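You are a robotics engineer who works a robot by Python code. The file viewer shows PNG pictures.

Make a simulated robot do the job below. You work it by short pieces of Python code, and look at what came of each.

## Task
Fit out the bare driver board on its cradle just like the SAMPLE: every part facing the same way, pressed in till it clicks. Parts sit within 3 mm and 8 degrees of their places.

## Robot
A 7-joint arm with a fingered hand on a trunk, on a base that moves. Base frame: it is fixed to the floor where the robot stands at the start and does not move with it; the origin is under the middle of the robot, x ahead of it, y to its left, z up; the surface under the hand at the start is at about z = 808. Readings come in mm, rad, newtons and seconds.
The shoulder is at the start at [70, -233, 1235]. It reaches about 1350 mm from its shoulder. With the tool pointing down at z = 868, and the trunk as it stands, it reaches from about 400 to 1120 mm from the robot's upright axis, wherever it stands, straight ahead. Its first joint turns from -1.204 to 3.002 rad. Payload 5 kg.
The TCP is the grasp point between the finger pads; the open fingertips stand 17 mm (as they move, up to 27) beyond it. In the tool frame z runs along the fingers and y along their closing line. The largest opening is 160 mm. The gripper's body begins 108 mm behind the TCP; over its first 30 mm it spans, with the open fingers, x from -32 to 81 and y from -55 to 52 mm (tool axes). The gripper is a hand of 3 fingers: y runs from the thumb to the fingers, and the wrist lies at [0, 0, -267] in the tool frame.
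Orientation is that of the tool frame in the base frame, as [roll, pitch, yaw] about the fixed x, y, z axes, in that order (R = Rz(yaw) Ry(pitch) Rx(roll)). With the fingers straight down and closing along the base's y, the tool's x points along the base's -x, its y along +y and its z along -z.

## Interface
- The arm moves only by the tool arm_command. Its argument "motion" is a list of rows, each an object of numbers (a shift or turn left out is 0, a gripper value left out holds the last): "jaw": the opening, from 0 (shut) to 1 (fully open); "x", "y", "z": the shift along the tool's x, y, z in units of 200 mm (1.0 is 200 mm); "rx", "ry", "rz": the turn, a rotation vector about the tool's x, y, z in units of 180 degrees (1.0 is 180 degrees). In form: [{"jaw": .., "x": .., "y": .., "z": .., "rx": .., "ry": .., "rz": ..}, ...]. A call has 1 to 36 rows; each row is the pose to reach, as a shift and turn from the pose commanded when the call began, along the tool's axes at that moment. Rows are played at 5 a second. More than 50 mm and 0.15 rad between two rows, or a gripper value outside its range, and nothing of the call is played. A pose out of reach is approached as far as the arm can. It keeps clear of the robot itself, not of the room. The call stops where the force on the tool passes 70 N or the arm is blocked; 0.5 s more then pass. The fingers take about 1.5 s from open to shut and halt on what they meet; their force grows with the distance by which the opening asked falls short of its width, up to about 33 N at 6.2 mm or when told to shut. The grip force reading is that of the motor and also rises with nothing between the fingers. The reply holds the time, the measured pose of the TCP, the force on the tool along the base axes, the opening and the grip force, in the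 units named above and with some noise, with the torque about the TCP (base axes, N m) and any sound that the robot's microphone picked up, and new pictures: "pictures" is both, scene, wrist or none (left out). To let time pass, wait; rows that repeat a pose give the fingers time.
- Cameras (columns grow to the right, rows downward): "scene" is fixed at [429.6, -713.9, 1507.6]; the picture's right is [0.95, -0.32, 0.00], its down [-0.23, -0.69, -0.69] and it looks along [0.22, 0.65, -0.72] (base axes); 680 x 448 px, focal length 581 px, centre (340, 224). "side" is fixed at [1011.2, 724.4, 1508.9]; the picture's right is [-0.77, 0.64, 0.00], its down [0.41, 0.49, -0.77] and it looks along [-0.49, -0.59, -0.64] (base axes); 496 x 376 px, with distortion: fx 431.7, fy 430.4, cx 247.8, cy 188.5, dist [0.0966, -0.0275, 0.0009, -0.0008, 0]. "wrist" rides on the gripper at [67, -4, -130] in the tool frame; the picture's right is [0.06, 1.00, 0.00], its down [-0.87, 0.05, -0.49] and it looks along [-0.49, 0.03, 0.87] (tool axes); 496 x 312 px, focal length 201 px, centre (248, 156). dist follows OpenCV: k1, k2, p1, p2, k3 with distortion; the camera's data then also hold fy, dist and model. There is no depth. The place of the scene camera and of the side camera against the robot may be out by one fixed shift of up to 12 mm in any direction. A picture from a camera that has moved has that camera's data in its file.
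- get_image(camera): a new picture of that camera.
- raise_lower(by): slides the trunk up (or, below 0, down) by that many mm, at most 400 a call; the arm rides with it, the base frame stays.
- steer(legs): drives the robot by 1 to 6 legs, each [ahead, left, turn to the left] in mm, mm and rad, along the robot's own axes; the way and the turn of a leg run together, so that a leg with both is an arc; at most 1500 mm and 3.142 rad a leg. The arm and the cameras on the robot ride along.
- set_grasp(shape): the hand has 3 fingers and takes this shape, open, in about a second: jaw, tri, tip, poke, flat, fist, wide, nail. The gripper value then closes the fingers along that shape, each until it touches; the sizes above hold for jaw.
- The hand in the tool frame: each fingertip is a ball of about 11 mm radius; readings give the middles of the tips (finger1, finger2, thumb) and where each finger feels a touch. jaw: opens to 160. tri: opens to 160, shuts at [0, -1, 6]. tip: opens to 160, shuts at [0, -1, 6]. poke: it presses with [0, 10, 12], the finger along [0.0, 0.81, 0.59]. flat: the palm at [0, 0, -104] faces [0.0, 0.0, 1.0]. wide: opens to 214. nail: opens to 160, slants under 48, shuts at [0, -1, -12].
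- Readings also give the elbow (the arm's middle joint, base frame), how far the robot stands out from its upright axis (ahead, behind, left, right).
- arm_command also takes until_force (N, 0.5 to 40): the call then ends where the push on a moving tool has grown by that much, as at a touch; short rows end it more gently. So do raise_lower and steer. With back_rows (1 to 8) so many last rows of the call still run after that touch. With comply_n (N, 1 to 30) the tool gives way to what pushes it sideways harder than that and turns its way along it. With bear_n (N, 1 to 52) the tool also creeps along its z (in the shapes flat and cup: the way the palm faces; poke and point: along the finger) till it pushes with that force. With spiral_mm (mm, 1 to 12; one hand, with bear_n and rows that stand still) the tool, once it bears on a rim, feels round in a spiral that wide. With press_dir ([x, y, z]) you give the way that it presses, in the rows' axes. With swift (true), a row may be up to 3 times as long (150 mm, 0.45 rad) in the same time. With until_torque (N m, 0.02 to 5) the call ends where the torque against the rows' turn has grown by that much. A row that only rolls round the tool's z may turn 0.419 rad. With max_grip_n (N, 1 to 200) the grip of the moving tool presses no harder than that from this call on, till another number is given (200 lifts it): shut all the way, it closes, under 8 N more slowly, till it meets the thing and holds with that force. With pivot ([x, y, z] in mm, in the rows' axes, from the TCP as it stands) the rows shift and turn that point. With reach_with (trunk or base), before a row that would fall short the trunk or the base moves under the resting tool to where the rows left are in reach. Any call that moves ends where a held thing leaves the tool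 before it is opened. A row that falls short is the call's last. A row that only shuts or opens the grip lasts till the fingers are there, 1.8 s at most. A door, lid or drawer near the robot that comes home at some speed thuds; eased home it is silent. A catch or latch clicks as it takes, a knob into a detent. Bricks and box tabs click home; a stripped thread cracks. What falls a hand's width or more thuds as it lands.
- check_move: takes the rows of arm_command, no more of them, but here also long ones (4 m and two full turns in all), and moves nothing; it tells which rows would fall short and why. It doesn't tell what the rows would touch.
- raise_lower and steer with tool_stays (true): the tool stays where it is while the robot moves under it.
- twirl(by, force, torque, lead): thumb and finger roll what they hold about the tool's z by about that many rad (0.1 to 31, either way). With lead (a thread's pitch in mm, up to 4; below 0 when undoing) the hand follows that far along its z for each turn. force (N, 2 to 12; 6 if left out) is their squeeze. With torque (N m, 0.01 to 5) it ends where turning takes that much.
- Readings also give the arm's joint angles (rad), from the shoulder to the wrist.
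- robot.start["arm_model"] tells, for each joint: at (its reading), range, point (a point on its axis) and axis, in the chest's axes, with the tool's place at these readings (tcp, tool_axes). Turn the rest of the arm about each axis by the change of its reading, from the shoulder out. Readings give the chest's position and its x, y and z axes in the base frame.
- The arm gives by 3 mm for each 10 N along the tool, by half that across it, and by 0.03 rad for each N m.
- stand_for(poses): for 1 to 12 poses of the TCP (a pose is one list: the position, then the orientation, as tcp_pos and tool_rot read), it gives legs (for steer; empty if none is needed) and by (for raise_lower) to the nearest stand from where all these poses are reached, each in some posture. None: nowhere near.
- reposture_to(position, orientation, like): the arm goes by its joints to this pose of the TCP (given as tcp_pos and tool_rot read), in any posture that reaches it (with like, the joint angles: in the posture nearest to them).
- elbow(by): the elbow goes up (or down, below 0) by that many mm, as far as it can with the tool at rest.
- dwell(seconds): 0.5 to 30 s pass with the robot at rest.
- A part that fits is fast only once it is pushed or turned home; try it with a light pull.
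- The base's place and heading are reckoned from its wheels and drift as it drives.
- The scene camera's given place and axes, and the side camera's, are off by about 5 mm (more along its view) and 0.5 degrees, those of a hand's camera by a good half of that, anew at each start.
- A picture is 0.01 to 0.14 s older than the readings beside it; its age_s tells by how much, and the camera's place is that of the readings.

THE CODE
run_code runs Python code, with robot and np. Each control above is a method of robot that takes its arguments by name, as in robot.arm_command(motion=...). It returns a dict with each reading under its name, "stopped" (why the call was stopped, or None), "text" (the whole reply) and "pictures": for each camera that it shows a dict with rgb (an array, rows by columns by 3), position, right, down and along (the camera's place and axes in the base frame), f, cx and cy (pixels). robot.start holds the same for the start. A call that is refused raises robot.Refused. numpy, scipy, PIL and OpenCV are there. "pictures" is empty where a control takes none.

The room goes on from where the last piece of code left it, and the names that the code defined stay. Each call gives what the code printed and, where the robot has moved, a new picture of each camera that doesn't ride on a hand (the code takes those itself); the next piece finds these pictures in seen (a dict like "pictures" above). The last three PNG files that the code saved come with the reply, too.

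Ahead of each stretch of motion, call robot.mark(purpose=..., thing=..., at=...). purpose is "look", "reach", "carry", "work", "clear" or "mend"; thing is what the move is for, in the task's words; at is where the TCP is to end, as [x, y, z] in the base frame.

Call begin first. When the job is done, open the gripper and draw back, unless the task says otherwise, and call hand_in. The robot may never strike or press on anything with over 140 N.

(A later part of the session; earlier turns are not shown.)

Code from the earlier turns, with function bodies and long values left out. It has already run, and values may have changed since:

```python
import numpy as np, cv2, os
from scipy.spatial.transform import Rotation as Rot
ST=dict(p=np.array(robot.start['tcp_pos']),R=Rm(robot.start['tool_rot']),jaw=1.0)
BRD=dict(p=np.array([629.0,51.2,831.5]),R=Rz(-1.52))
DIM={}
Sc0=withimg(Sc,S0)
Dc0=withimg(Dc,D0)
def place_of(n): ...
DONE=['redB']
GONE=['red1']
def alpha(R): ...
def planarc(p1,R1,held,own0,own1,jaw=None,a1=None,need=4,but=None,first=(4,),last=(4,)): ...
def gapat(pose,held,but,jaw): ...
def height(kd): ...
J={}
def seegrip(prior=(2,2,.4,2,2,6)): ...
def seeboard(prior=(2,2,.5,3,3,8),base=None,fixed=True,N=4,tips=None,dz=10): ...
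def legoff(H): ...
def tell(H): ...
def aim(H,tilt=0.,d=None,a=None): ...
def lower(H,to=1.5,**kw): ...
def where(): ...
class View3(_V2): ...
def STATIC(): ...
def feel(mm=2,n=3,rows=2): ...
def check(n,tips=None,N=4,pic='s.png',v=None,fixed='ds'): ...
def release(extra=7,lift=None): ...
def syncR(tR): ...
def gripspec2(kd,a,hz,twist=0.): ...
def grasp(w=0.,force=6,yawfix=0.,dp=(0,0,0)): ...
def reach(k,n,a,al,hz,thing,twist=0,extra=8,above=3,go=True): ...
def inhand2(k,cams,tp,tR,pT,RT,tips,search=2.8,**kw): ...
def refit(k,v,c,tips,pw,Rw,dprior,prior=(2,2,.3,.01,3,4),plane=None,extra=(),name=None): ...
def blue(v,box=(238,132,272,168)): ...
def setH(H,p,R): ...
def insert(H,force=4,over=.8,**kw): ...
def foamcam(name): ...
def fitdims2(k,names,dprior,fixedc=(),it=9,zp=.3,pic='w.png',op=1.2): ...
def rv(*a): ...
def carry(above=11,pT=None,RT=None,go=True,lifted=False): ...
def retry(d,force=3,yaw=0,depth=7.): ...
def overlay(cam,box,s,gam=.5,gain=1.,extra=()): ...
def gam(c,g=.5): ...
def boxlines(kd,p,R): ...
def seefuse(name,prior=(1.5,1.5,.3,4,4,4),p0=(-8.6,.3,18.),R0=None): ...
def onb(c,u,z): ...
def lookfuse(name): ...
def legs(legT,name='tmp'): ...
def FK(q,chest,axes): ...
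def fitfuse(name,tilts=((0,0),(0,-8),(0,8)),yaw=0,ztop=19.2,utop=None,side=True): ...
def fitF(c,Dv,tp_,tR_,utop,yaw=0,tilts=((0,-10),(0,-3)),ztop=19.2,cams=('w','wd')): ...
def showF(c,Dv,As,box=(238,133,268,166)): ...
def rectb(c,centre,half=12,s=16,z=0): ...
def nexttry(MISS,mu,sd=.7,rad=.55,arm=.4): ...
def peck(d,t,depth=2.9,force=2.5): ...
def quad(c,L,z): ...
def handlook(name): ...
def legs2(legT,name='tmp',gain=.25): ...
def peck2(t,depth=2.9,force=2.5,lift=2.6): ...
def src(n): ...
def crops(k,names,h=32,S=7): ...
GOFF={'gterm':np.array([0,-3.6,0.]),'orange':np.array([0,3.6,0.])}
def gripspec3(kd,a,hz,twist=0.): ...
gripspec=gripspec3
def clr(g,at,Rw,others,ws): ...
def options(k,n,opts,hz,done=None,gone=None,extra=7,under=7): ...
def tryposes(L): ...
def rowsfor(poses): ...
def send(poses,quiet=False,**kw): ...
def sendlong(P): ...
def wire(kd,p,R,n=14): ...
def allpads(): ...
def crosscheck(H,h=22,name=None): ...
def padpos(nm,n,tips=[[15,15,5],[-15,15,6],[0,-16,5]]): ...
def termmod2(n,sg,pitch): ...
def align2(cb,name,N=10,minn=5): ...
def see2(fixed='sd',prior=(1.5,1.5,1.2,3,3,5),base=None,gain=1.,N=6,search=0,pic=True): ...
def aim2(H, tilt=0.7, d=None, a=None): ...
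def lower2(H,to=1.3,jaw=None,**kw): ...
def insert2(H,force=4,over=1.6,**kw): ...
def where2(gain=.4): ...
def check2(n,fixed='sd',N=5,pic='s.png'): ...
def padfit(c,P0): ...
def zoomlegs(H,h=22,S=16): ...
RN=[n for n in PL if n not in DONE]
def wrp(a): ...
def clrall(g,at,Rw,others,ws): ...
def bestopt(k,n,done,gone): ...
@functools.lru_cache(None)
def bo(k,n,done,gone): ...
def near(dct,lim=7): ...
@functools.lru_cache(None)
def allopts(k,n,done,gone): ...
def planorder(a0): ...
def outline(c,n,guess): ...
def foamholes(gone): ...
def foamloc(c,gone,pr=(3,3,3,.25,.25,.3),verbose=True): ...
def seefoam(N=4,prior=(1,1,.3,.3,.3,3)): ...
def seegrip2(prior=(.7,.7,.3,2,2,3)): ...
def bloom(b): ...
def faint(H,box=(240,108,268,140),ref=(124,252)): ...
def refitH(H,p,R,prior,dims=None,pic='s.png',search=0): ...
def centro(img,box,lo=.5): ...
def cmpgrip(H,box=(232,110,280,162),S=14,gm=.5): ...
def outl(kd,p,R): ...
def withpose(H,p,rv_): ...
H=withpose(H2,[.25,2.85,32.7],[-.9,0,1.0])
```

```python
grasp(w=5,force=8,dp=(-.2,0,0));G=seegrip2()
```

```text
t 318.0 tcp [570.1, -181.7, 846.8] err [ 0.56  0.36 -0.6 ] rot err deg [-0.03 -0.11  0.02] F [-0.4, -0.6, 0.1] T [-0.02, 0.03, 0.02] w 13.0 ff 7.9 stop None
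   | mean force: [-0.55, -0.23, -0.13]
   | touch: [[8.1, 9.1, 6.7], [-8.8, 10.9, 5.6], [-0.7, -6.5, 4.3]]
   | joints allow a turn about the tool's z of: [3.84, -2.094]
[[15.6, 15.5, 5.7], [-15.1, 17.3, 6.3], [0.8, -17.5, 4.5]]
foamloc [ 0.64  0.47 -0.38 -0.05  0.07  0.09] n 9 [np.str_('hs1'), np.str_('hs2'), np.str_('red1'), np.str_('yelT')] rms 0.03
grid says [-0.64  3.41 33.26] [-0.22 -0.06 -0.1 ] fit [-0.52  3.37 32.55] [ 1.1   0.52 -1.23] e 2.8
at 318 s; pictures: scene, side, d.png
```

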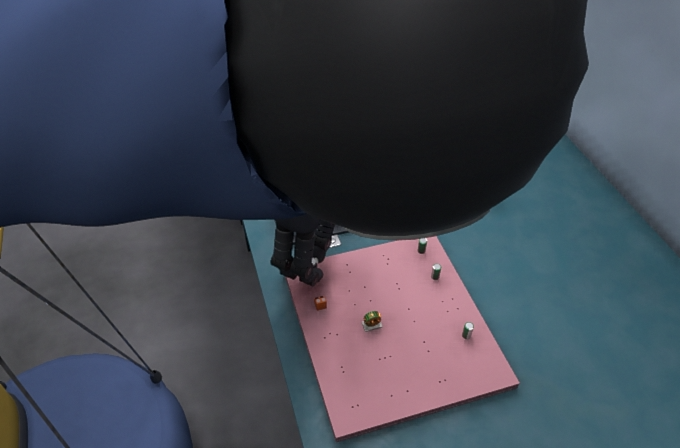

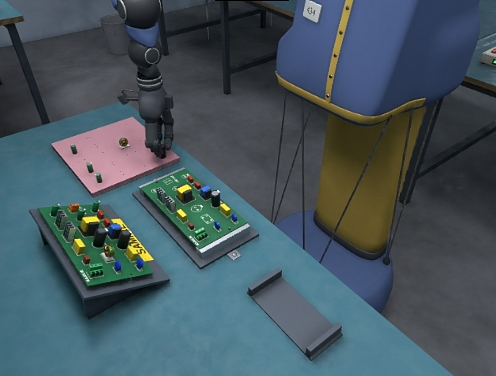

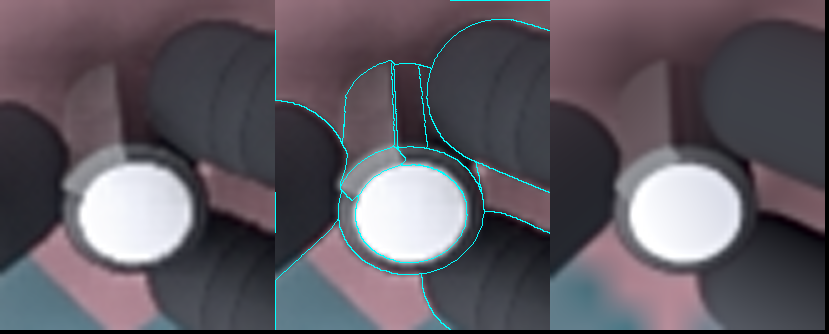

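```python
g=J['g'];RTc=g['RT']@Rot.from_rotvec(np.radians([.6,.3,-.7])).as_matrix()
P=carry(above=11.5,pT=[-.55,3.35,33.1],RT=RTc,go=False);print(robot.check_move(motion=rowsfor(P))['text'].split('\n')[0])
carry(above=11.5,pT=[-.55,3.35,33.1],RT=RTc)
H=see2(prior=(1.,1.,.1,2,2,4),search=0);cmpgrip(H)
```

```text
path rows 26 top 915 gap (10.6, 'yelT', 25)
every row is in reach
path rows 26 top 915 gap (10.6, 'yelT', 25)
t 323.7 tcp [628.9, 70.9, 874.1] err [ 2.23  1.27 -2.  ] rot err deg [ 0.01 -0.45 -0.35] F [-0.3, 0.4, 0.5] T [-0.03, -0.03, -0.02] w 12.0 ff 7.9 stop None
   | touch: [[7.4, 9.0, 6.2], [-9.8, 11.0, 5.9], [0.0, -7.0, 5.0]]
   | joints allow a turn about the tool's z of: [0.524, -5.76]
[[15.6, 15.5, 5.7], [-15.1, 17.3, 6.3], [0.3, -17.2, 4.9]]
2 0.01 0.04] n 6710 ncc 0.90 tool [631.46  70.15 872.45] err [ 4.79  0.52 -3.65]
scene aligned by [0.93 0.13 0.41] 4; side aligned by [ 0.87  0.01 -0.5 ] 2; 
part in tool [-1.38  2.88 32.88] [-0.45 -0.09 -1.95] sd [0.05 0.05 0.08 0.24 0.22 0.39] e 2.8 
  LEGS off [ 5.73 -0.23  1.64] turn [-0.77 -1.33 -1.53]
at 324 s; pictures: scene, side, s.png, t.png
```

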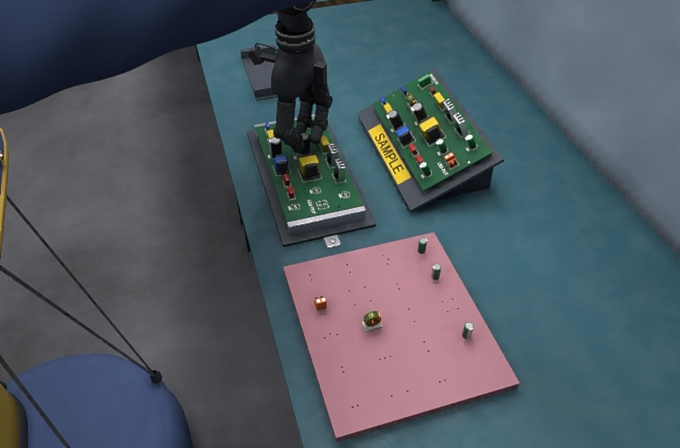

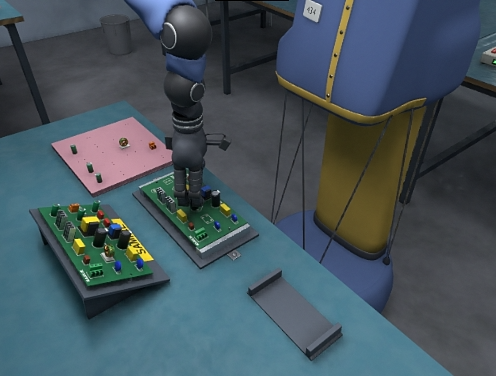

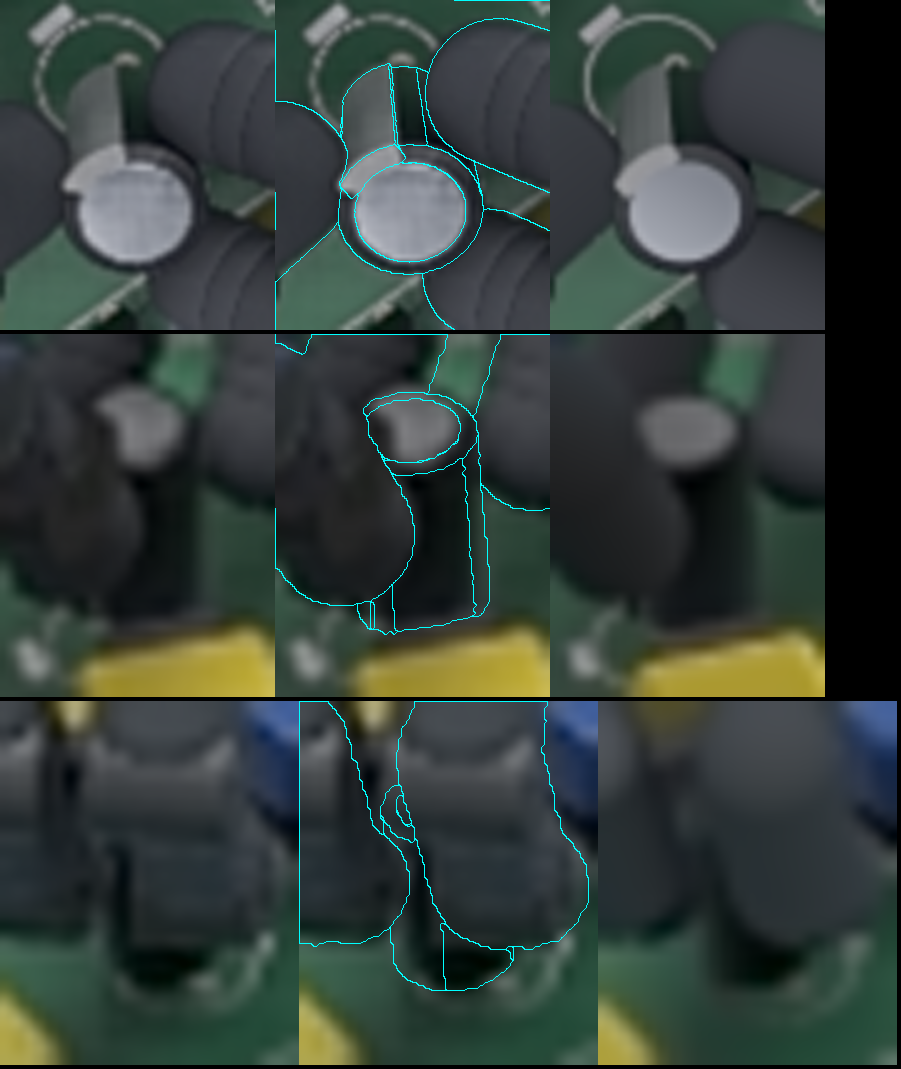

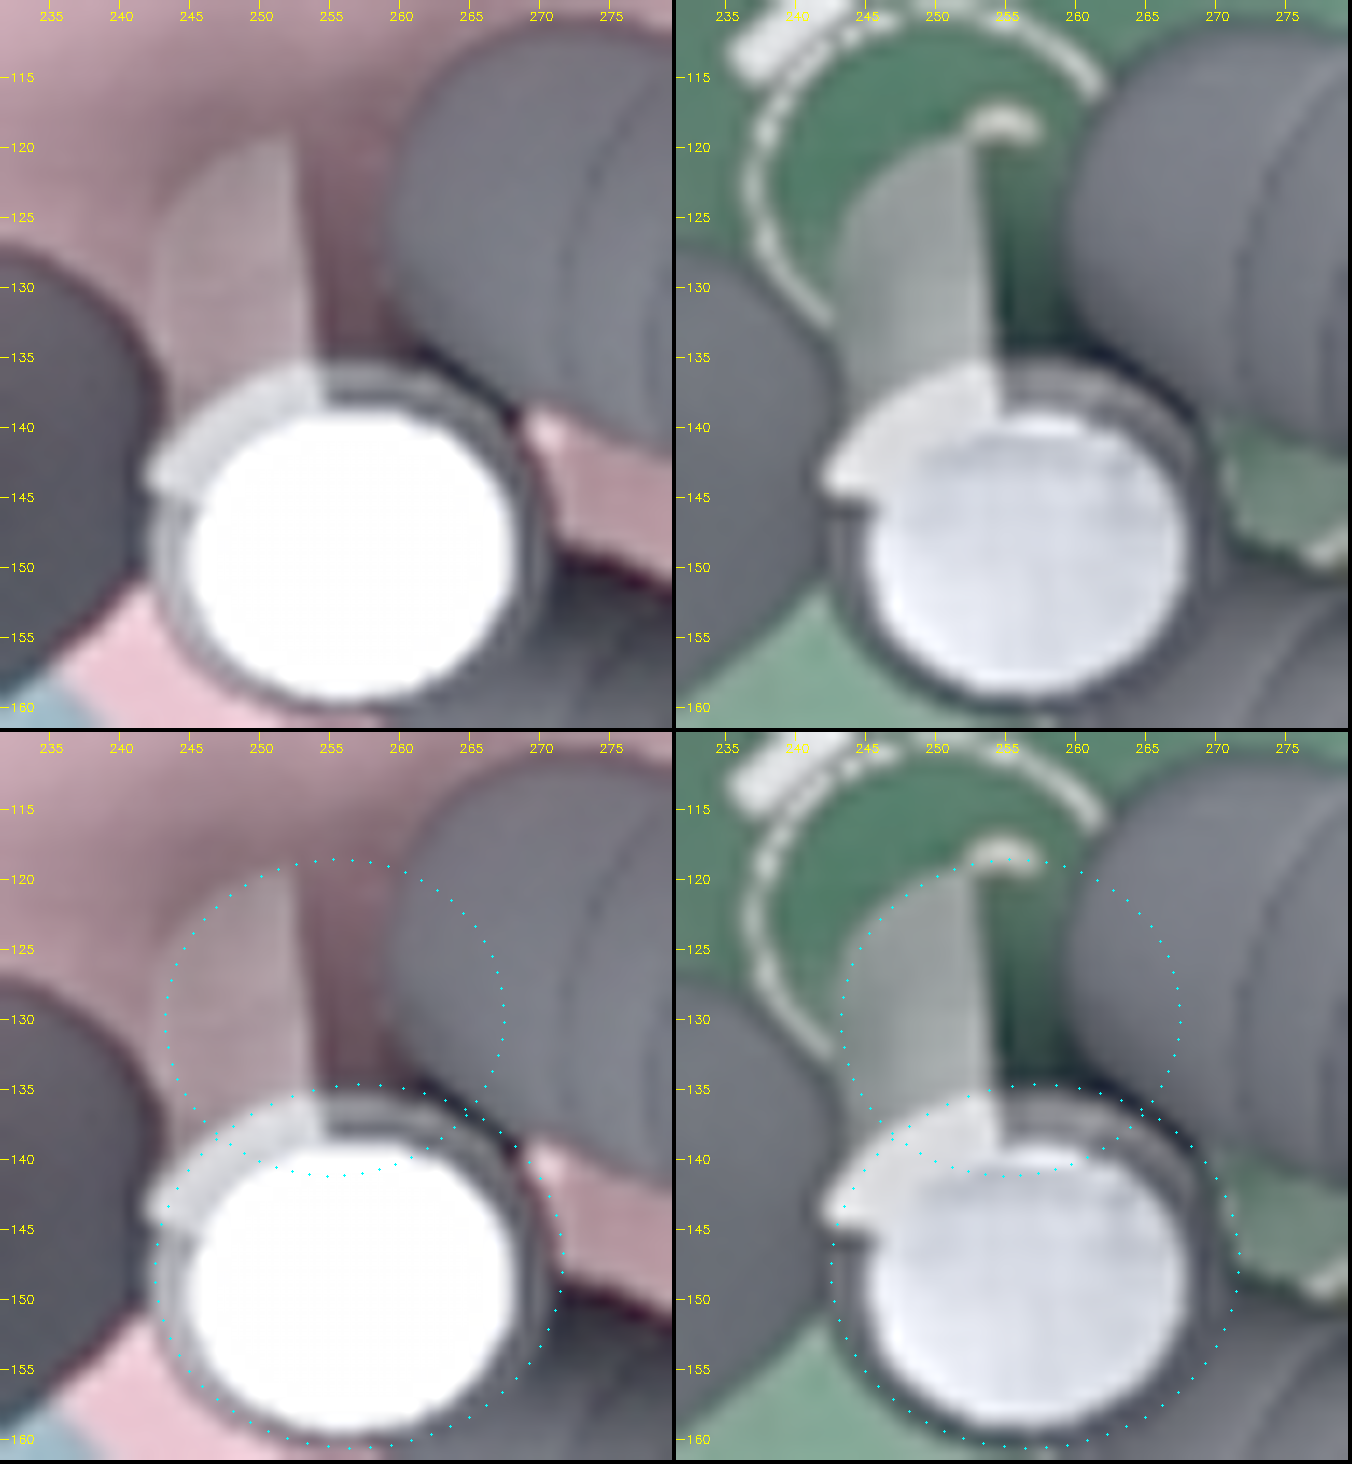

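```python
H=withpose(H,[-.85,3.25,33.2],[.2,0,-1.2])
lower2(H,to=1.7,tilt=.5);H2=see2(gain=.6,prior=(.5,.5,.05,1,1,2));H=withpose(H2,[-.85,3.25,33.2],[.2,0,-1.2]);cmpgrip(H)
```

```text
(array([5.61, 0.48, 1.32]), array([-0.13, -1.24, -0.77]))
t 324.6 tcp [624.1, 69.6, 875.3] err [-2.19 -0.11  2.43] rot err deg [-0.07 -0.16 -0.26] F [-0.2, -0.7, -0.6] T [0.02, -0.02, 0.02] w 12.1 ff 8.0 stop None
   | touch: [[7.9, 10.4, 5.6], [-8.7, 11.4, 5.9], [-0.5, -7.2, 4.9]]
   | joints allow a turn about the tool's z of: [0.524, -5.76]
[[15.6, 15.5, 5.7], [-15.1, 17.3, 6.3], [0.1, -16.4, 4.7]]
2 0.02 0.05] n 6226 ncc 0.90 tool [625.34  69.51 873.57] err [-0.95 -0.2   0.7 ]
scene aligned by [0.93 0.12 0.41] 4; side aligned by [ 0.83  0.02 -0.49] 2; 
part in tool [-1.57  2.61 33.14] [-1.1   0.31 -2.01] sd [0.04 0.04 0.05 0.24 0.23 0.39] e 2.8 
  LEGS off [-1.13 -1.3   2.45] turn [-1.34 -0.   -0.61]
(array([-1.17, -0.2 ,  2.38]), array([-0.04, -0.29,  0.2 ]))
at 325 s; pictures: scene, side, s.png, t.png
```

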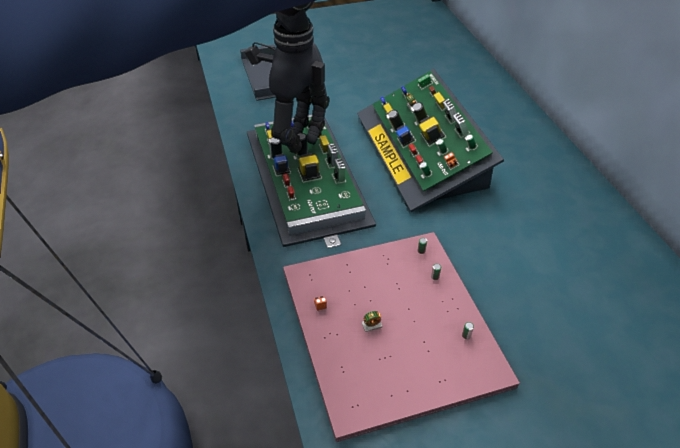

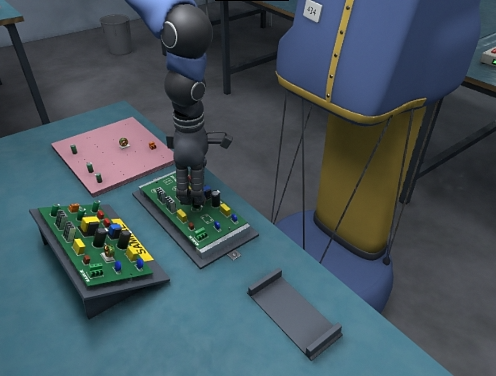

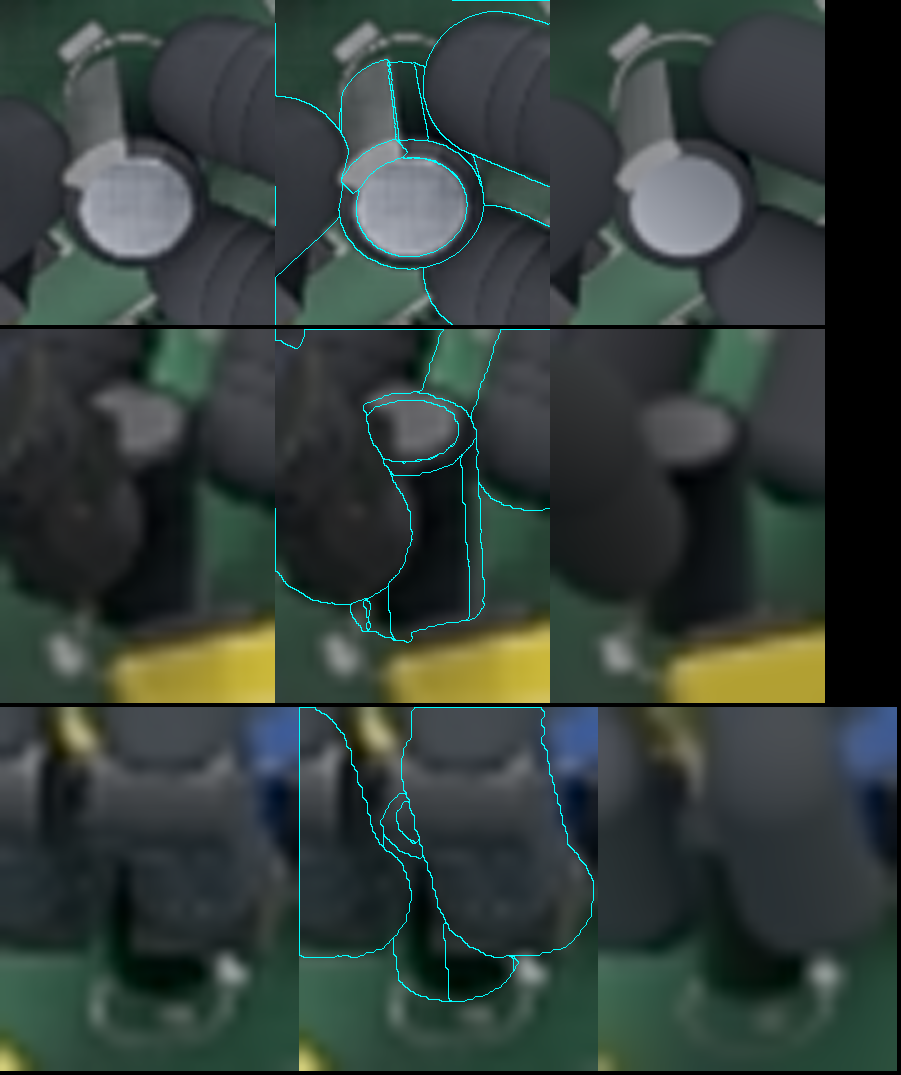

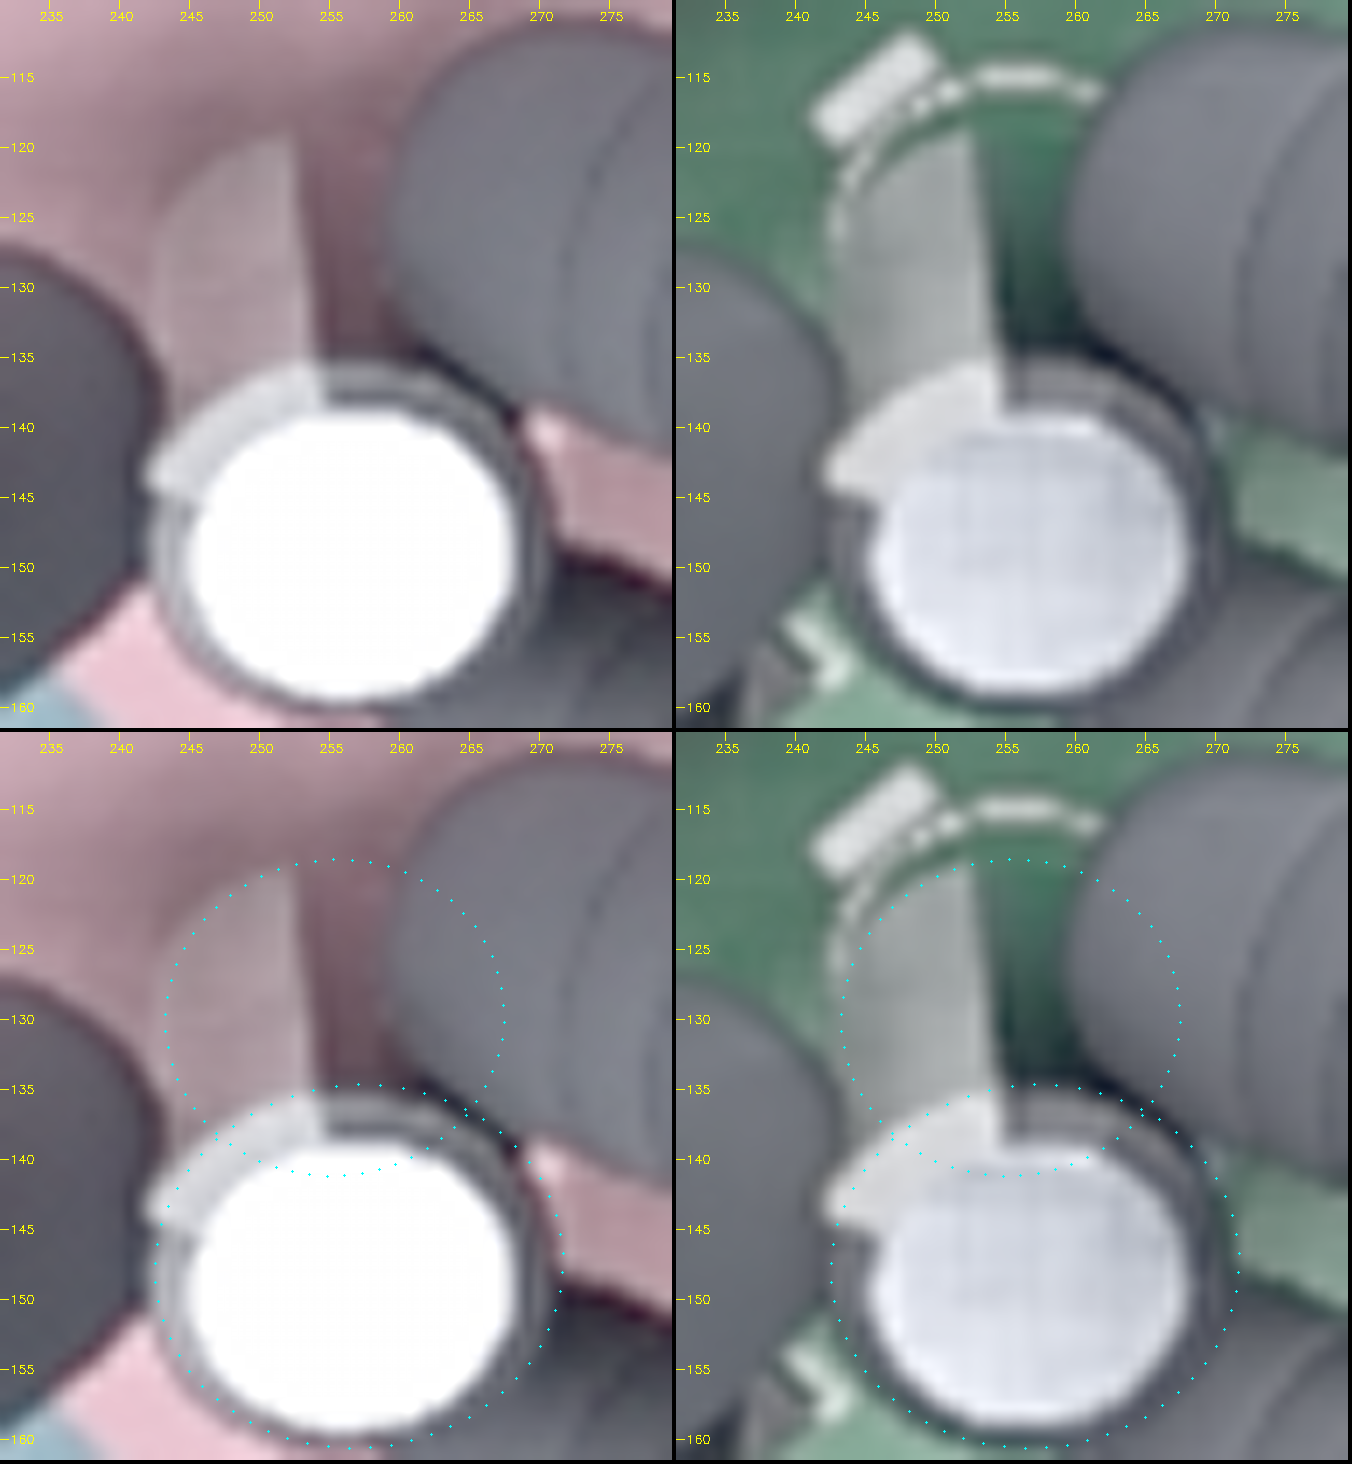

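```python
r=insert2(H,force=5,tilt=0,over=1.6,d=(-1.15,-.55,2.4),a=(0,0,0)); s=where2()
```

```text
t 326.4 tcp [625.4, 70.3, 867.0] err [-1.1   0.27  3.93] rot err deg [-0.07 -0.16 -0.26] F [0.8, -0.9, 0.8] T [0.01, 0.02, -0.01] w 12.0 ff 8.3 stop None
   | touch: [[8.0, 10.3, 6.4], [-9.0, 10.8, 6.2], [0.3, -6.5, 5.0]]
   | joints allow a turn about the tool's z of: [0.524, -5.76]
[[15.6, 15.5, 5.7], [-15.1, 17.3, 6.3], [0.1, -16.4, 4.7]]
tool [626.48  70.65 864.5 ] err [-0.02  0.62  1.43] seat off [-0.04  0.94 -0.19] legs [ 0.01  0.93 -6.69]
at 326 s; pictures: scene, side
```

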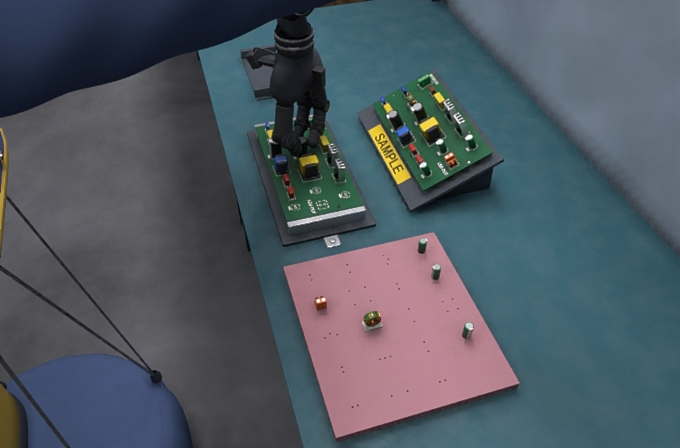

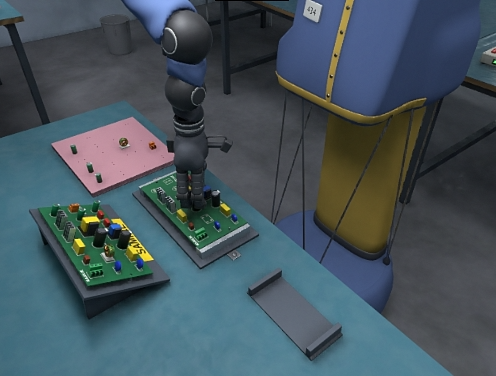

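```python
p=ST['p'].copy();robot.mark(purpose='work',thing=J['thing'],at=[float(x) for x in p-[0,0,1]])
J['r']=r=send([(p-[0,0,z],ST['R'],None) for z in (.7,1.4,2.0)],until_force=5);s=where2()
```

```text
t 327.9 tcp [624.7, 69.6, 864.1] err [-1.79 -0.67  1.6 ] rot err deg [-0.07 -0.16 -0.26] F [-0.6, -0.9, 0.9] T [0.0, 0.02, 0.03] w 12.5 ff 7.8 stop stopped in row 3: the force on the tool changed by as much as was asked; the commanded pose now lies on the row's line, as far along as the tool got
   | touch: [[7.3, 9.3, 5.9], [-9.0, 10.1, 6.1], [0.1, -6.4, 3.6]]
   | joints allow a turn about the tool's z of: [0.524, -5.76]
   | heard: snap
   | stopped in row 3: the force on the tool changed by as much as was asked; the commanded pose now lies on the row's line, as far along as the tool got
tool [626.8   69.76 863.28] err [ 0.3  -0.51  0.78] seat off [ 0.31  0.1  -1.4 ] legs [ 0.36  0.09 -7.9 ]
at 328 s; pictures: scene, side
```

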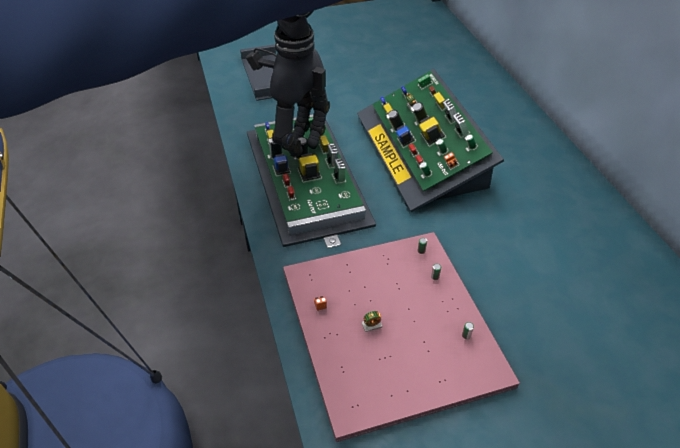

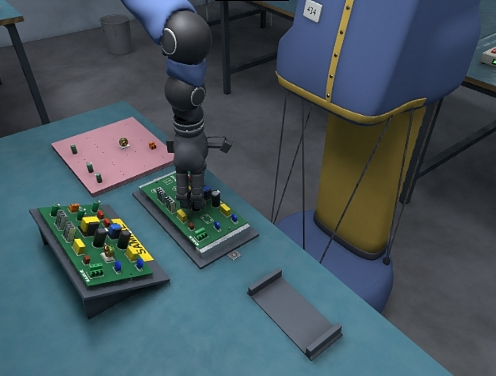

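```python
release(extra=3,lift=31); G=check2('bcapB');planorder(135)
d=fitdims2('orange',['yelT_f','bcap1_f','ybox2_f'],[.5]*9,[Sc0,Dc0],pic='w.png')
```

```text
t 330.0 tcp [625.4, 70.5, 896.8] err [-1.21  0.43  2.52] rot err deg [ 0.06 -0.29 -0.32] F [0.1, -0.3, 0.0] T [-0.03, 0.02, -0.01] w 18.8 ff 0.1 stop None
   | joints allow a turn about the tool's z of: [0.524, -5.76]
scene aligned by [1.07 0.   0.31] 4; side aligned by [ 0.96 -0.1  -0.46] 2; 
SEAT bcapB [-0.25 -0.71  0.75] [-0.97 -0.17 -0.73] e 2.8
20.056971412104772
gcap1 gcapB [  3.8   4.4  33.8  15.  -27.   22.  -12.  168. ]
orange orange [   3.8   14.7   27.7  180.    27.    19.3 -153.    27. ]
gcap3 gcapA [   4.4    6.7   61.6  -15.   -27.    22.   -42.  -132. ]
gcap2 gcapC [  4.4   5.9  99.  -30.  -27.   22.  -57.  -57. ]
toroid toroid [   3.6    4.5   99.   180.     0.    24.5 -180.   -90. ]
orange d [ 0.   -0.27  0.12] yaw -0.2 dims [14.75 15.45  9.71  7.58 17.46  2.52  3.97  4.4   5.11] sd [0.05 0.06 0.15 0.06 0.14 0.02 0.04 0.05 0.06] off [ 1.38  0.36  0.16 -0.72  0.23 -0.02  0.08 -0.85 -0.69 -0.2 ] e 2.6
at 330 s; pictures: scene, side, s.png, w.png
```

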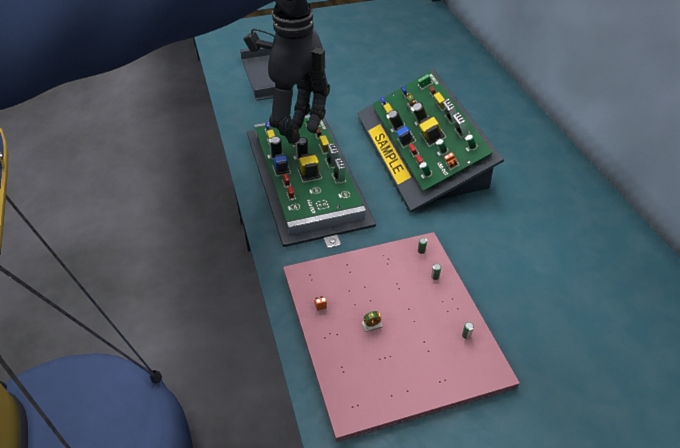

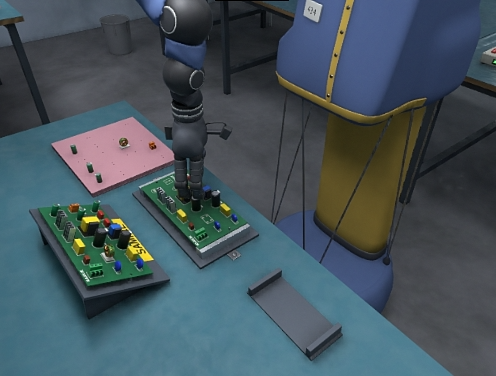

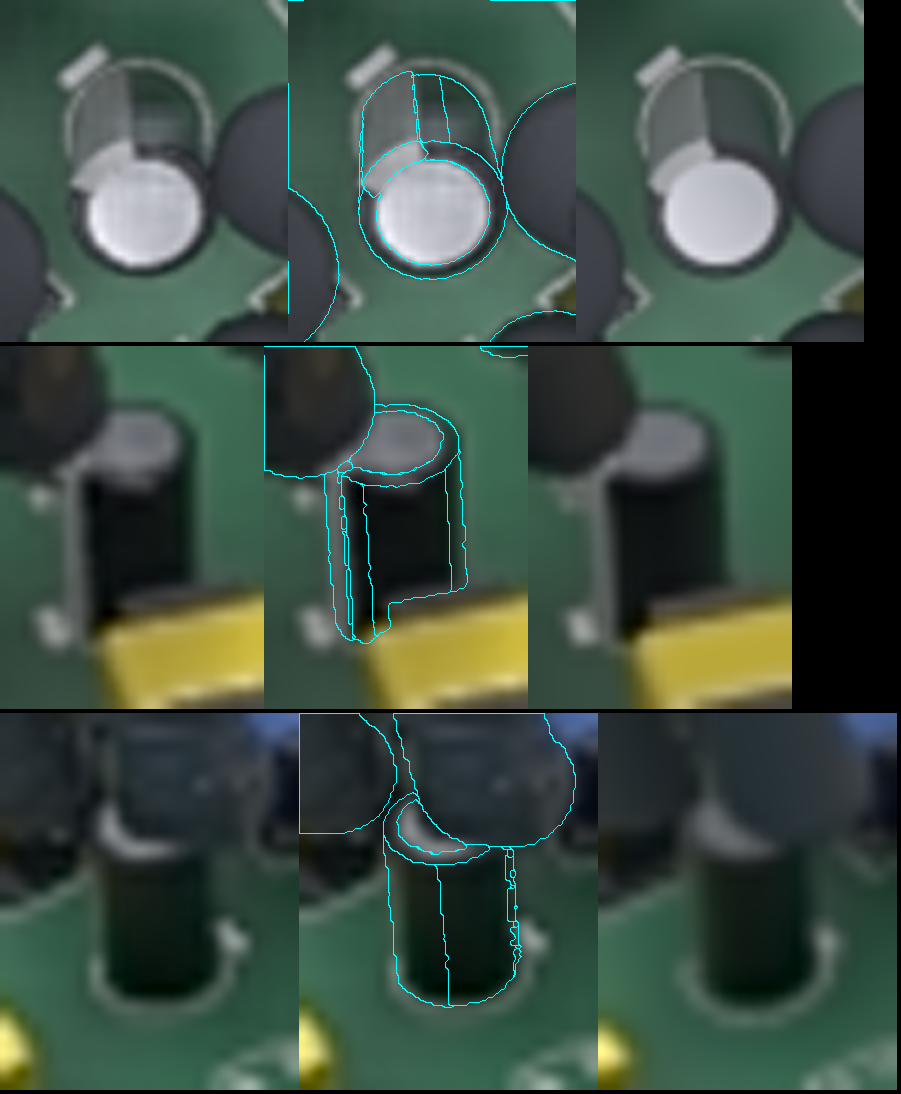

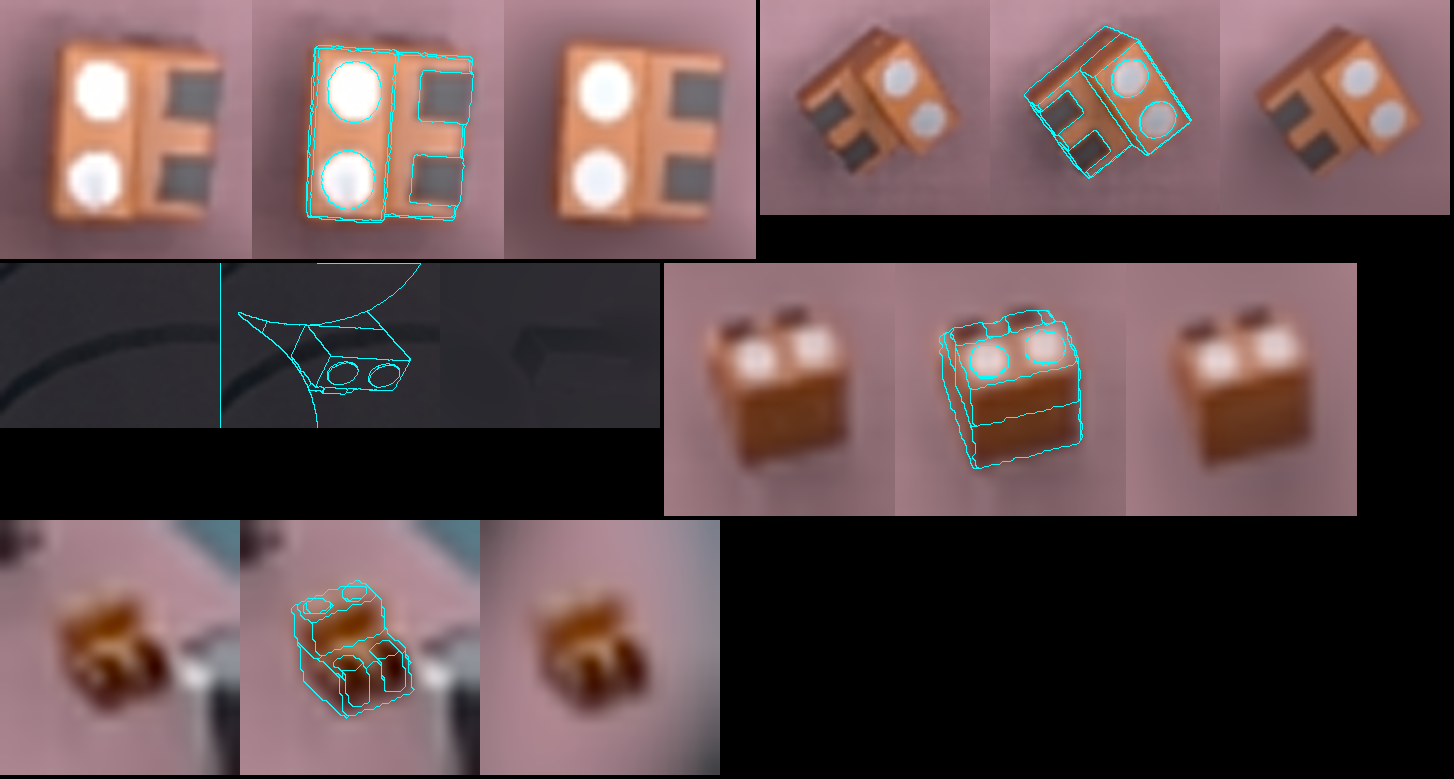

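```python
DIM['orange']=d
options('gcap2','gcapB',[(a,a,-27) for a in (-30,-15,0,15,30,45,150,165,180,-165)],22,done=DONE+['orange'],gone=GONE+['orange'],extra=6,under=6)
options('gcap2','gcapB',[(a,a,-27) for a in (-15,0,15,30)],22,extra=6,under=6)
options('orange','orange',[(0,180,-27)],19.3,done=DONE+['gcapB'],extra=7)
options('orange','orange',[(0,180,-27)],19.3,done=DONE+['gcapB','gcapA','gcapC'],extra=7)
print(gripspec('orange',0,19.3,-27),GOFF,gripspec('gcap',30,22,-27))
print({n:(BRD['R'].T@(place_of(n)-BRD['p'])).round(1) for n in RN})
```

```text
gcap2 gcapB a -30 al -30 tw -27 w 9.7 board {'orange': -9.8, 'yelT': 4.3} foam {}
gcap2 gcapB a -15 al -15 tw -27 w 9.7 board {'orange': -12.0, 'hsA': 4.1, 'redA': 6.8} foam {}
gcap2 gcapB a 0 al 0 tw -27 w 9.7 board {'orange': -11.3, 'hsA': 2.0, 'redA': 4.2} foam {}
gcap2 gcapB a 15 al 15 tw -27 w 9.7 board {'orange': -7.4, 'redA': 3.7, 'hsA': 4.3} foam {}
gcap2 gcapB a 30 al 30 tw -27 w 9.7 board {'orange': -1.8, 'redA': 4.6} foam {}
gcap2 gcapB a 45 al 45 tw -27 w 9.7 board {'redA': 1.3, 'orange': 5.0, 'yelT': 6.7} foam {}
gcap2 gcapB a 150 al 150 tw -27 w 9.7 board {'yelT': -16.3, 'hsA': 3.6, 'orange': 6.5} foam {'gcap1': -2.0}
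gcap2 gcapB a 165 al 165 tw -27 w 9.7 board {'yelT': -16.1, 'hsA': -2.3} foam {'gcap1': 0.8}
gcap2 gcapB a 180 al 180 tw -27 w 9.7 board {'yelT': -11.5, 'hsA': -5.9, 'redA': 6.6} foam {'gcap1': 7.5}
gcap2 gcapB a -165 al -165 tw -27 w 9.7 board {'yelT': -6.8, 'hsA': -3.2, 'redA': 6.7} foam {}
gcap2 gcapB a -15 al -15 tw -27 w 9.7 board {'hsA': 4.1, 'redA': 6.8} foam {}
gcap2 gcapB a 0 al 0 tw -27 w 9.7 board {'hsA': 2.0, 'redA': 4.2} foam {}
gcap2 gcapB a 15 al 15 tw -27 w 9.7 board {'redA': 3.7, 'hsA': 4.3} foam {}
gcap2 gcapB a 30 al 30 tw -27 w 9.7 board {'redA': 4.6} foam {}
orange orange a 0 al 180 tw -27 w 11.7 board {} foam {}
orange orange a 0 al 180 tw -27 w 11.7 board {'gcapC': -1.1, 'gcapA': -1.0} foam {}
{'RT': array([[ 0.45, -0.89, -0.  ],
       [-0.89, -0.45, -0.  ],
       [-0.  ,  0.  , -1.  ]]), 'pT': array([-4.49,  1.58, 19.3 ]), 'w': np.float64(11.659999999991303), 'kd': 'orange'} {'gterm': array([ 0. , -3.6,  0. ]), 'orange': array([0. , 3.6, 0. ])} {'RT': array([[-0.05, -1.  , -0.  ],
       [-1.  ,  0.05,  0.  ],
       [-0.  ,  0.  , -1.  ]]), 'pT': array([-7.7 , -0.04, 22.  ]), 'w': np.float64(9.719999999991), 'kd': 'gcap'}
{'gcapA': array([ -44. , -102.2,    0. ]), 'bcapA': array([-44.,  36.,   0.]), 'orange': array([  -0. , -110.2,    0. ]), 'gcapB': array([  0.1, -74.2,   0. ]), 'yelT': array([  0.1, -28.1,   0. ]), 'bcapB': array([ 0.1, 20. ,  0. ]), 'toroid': array([ 0.1, 64.1,  0. ]), 'gcapC': array([ 44.1, -98.3,   0. ]), 'hsA': array([ 44.1, -54.2,   0. ]), 'hsB': array([ 44.1, -12.1,   0. ])}
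at 330 s; pictures: none, as the robot has not moved
```

```python
ARR=[(-2,0,180,1,(2.31,-1.08,-2.03)),(-23,0,90,1,(.29,-.85,.12)),(90,0,0,1,(-3.43,.18,.6)),(0,0,-45,1,(-3.79,.31,1.3)),(180,1,-2,0,(-1.5,1.34,.36)),(90,1,90,0,(.92,.6,-.72)),(0,1,0,0,(2.37,-.53,-1.85)),(-45,1,135,0,(4.79,.52,-3.65))]
def fe(a0,l0,a1,l1):
    f=lambda a,l:np.array([np.cos(np.radians(a)),np.sin(np.radians(a)),l]);return np.r_[f(a1,l1)-f(a0,l0),1.]
def pred(a0,l0,a1,l1):
    X=np.array([fe(*q[:4]) for q in ARR]);Y=np.array([q[4] for q in ARR]);W=np.linalg.solve(X.T@X+.5*np.eye(4),X.T@Y);return fe(a0,l0,a1,l1)@W
print(np.array([np.array(q[4])-pred(*q[:4]) for q in ARR]))
def precomp(a1,l1):
    a0=alpha(ST['R']);e=pred(a0,1-l1,a1,l1);ST['p']=ST['p']+e;PRE.update(a0=a0,a1=a1,l1=l1,e=e);print('precomp',e)
def learn(err): ARR.append((PRE['a0'],1-PRE['l1'],PRE['a1'],PRE['l1'],tuple(np.array(err)+PRE['e'])))
PRE={}
precomp(138,1)
Hf=reach('gcap1','gcapB',-15,165,21.5,'green capacitor',twist=-27,extra=8,above=3.5)
```

```text
[[ 1.09 -0.22 -0.63]
 [-0.32 -0.35  0.61]
 [ 0.65 -0.02 -0.9 ]
 [-1.88  0.56  1.04]
 [ 0.03  0.23 -0.03]
 [-0.59  0.19  0.76]
 [ 0.86 -0.94 -0.37]
 [ 0.08  0.62 -0.73]]
precomp [-1.78 -0.18  0.43]
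grip [-7.7  -0.04 21.5 ] w 9.7 tcp [ 742.41 -183.06  835.5 ] alpha 138
path rows 11 top 894 gap (15.2, 'bcapB', 0)
t 332.6 tcp [742.0, -183.1, 837.4] err [-0.41 -0.04 -1.6 ] rot err deg [-0.2  -0.24 -0.05] F [-0.3, -0.4, -0.6] T [-0.02, -0.03, 0.0] w 18.7 ff 0.0 stop None
   | joints allow a turn about the tool's z of: [0.873, -5.236]
foamloc [-2.25  0.64 -0.81  0.04 -0.14  0.11] n 20 [np.str_('bcap2'), np.str_('blueT'), np.str_('disc2'), np.str_('gterm'), np.str_('hs2'), np.str_('red1'), np.str_('red2'), np.str_('ybox1'), np.str_('yelT')] rms 0.08
foam: tool [ 743.25 -182.85  837.56] err [ 0.84  0.21 -1.44] part in tool [-7.66 -1.02 23.56] want [-7.7  -0.04 21.5 ] turn [ 0.2  -0.46 -0.36] e 1.9 on grid [-0.23  0.34  0.02]
at 333 s; pictures: scene, side, s.png, w.png
```

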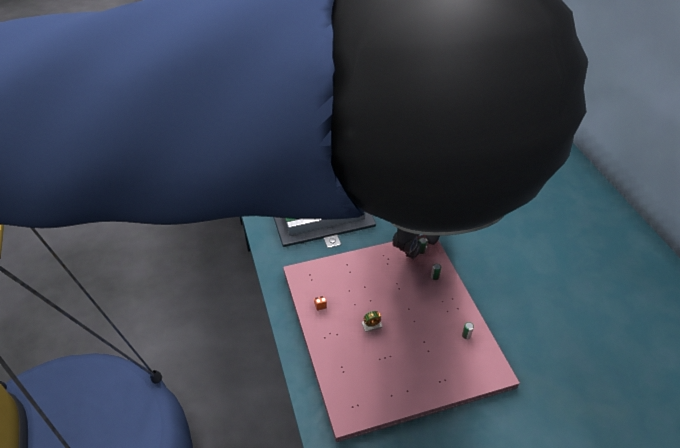

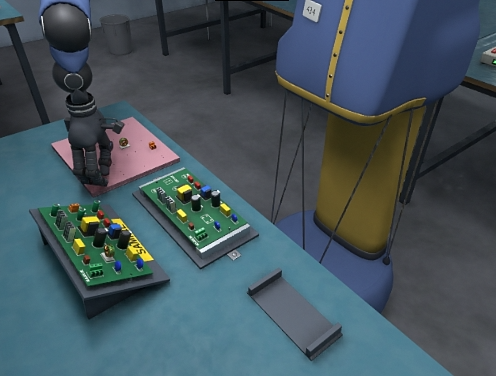

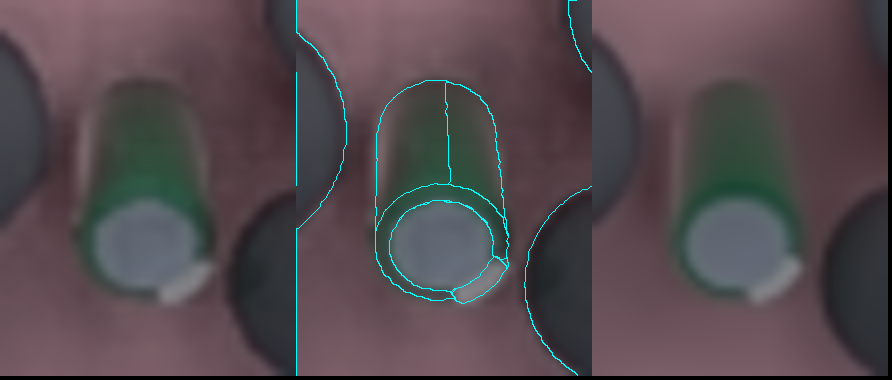

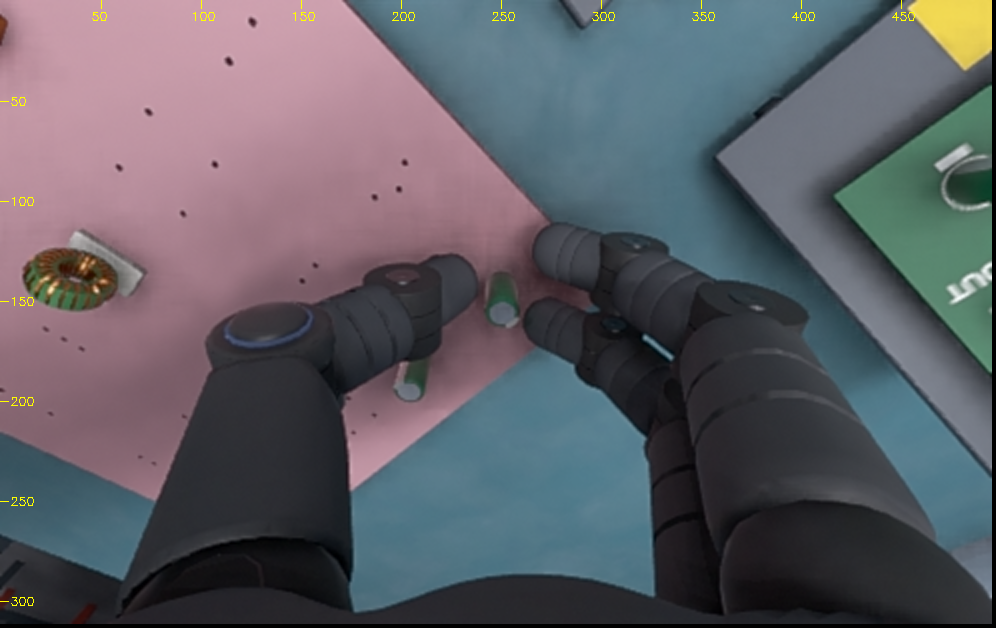

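```python
learn([.84,.21,-1.44])
grasp(w=0,force=7,dp=(0,.1,0));G=seegrip2()
```

```text
t 334.1 tcp [741.0, -182.6, 837.7] err [-1.56  0.79  2.2 ] rot err deg [-0.2  -0.24 -0.05] F [0.5, 0.1, 1.8] T [-0.03, 0.0, 0.01] w 0.7 ff 6.8 stop None
   | mean force: [0.16, -0.18, 0.5]
   | touch: [-, [-11.5, 5.9, 7.0], [-4.0, -3.7, 4.7]]
   | joints allow a turn about the tool's z of: [0.873, -5.236]
[[14.9, 7.1, 4.8], [-14.9, 13.5, 7.3], [0.0, -12.6, 4.8]]
foamloc [-2.56 -0.56 -1.31  0.07 -0.16  0.11] n 21 [np.str_('bcap2'), np.str_('blueT'), np.str_('disc2'), np.str_('gterm'), np.str_('hs2'), np.str_('red1'), np.str_('red2'), np.str_('ybox1'), np.str_('ybox2'), np.str_('yelT')] rms 0.07
grid says [-7.47 -0.03 22.62] [ 0.11 -0.39  0.01] fit [-7.07  0.37 22.43] [ 0.02 -3.36 -5.24] e 2.2
at 334 s; pictures: scene, side, d.png
```

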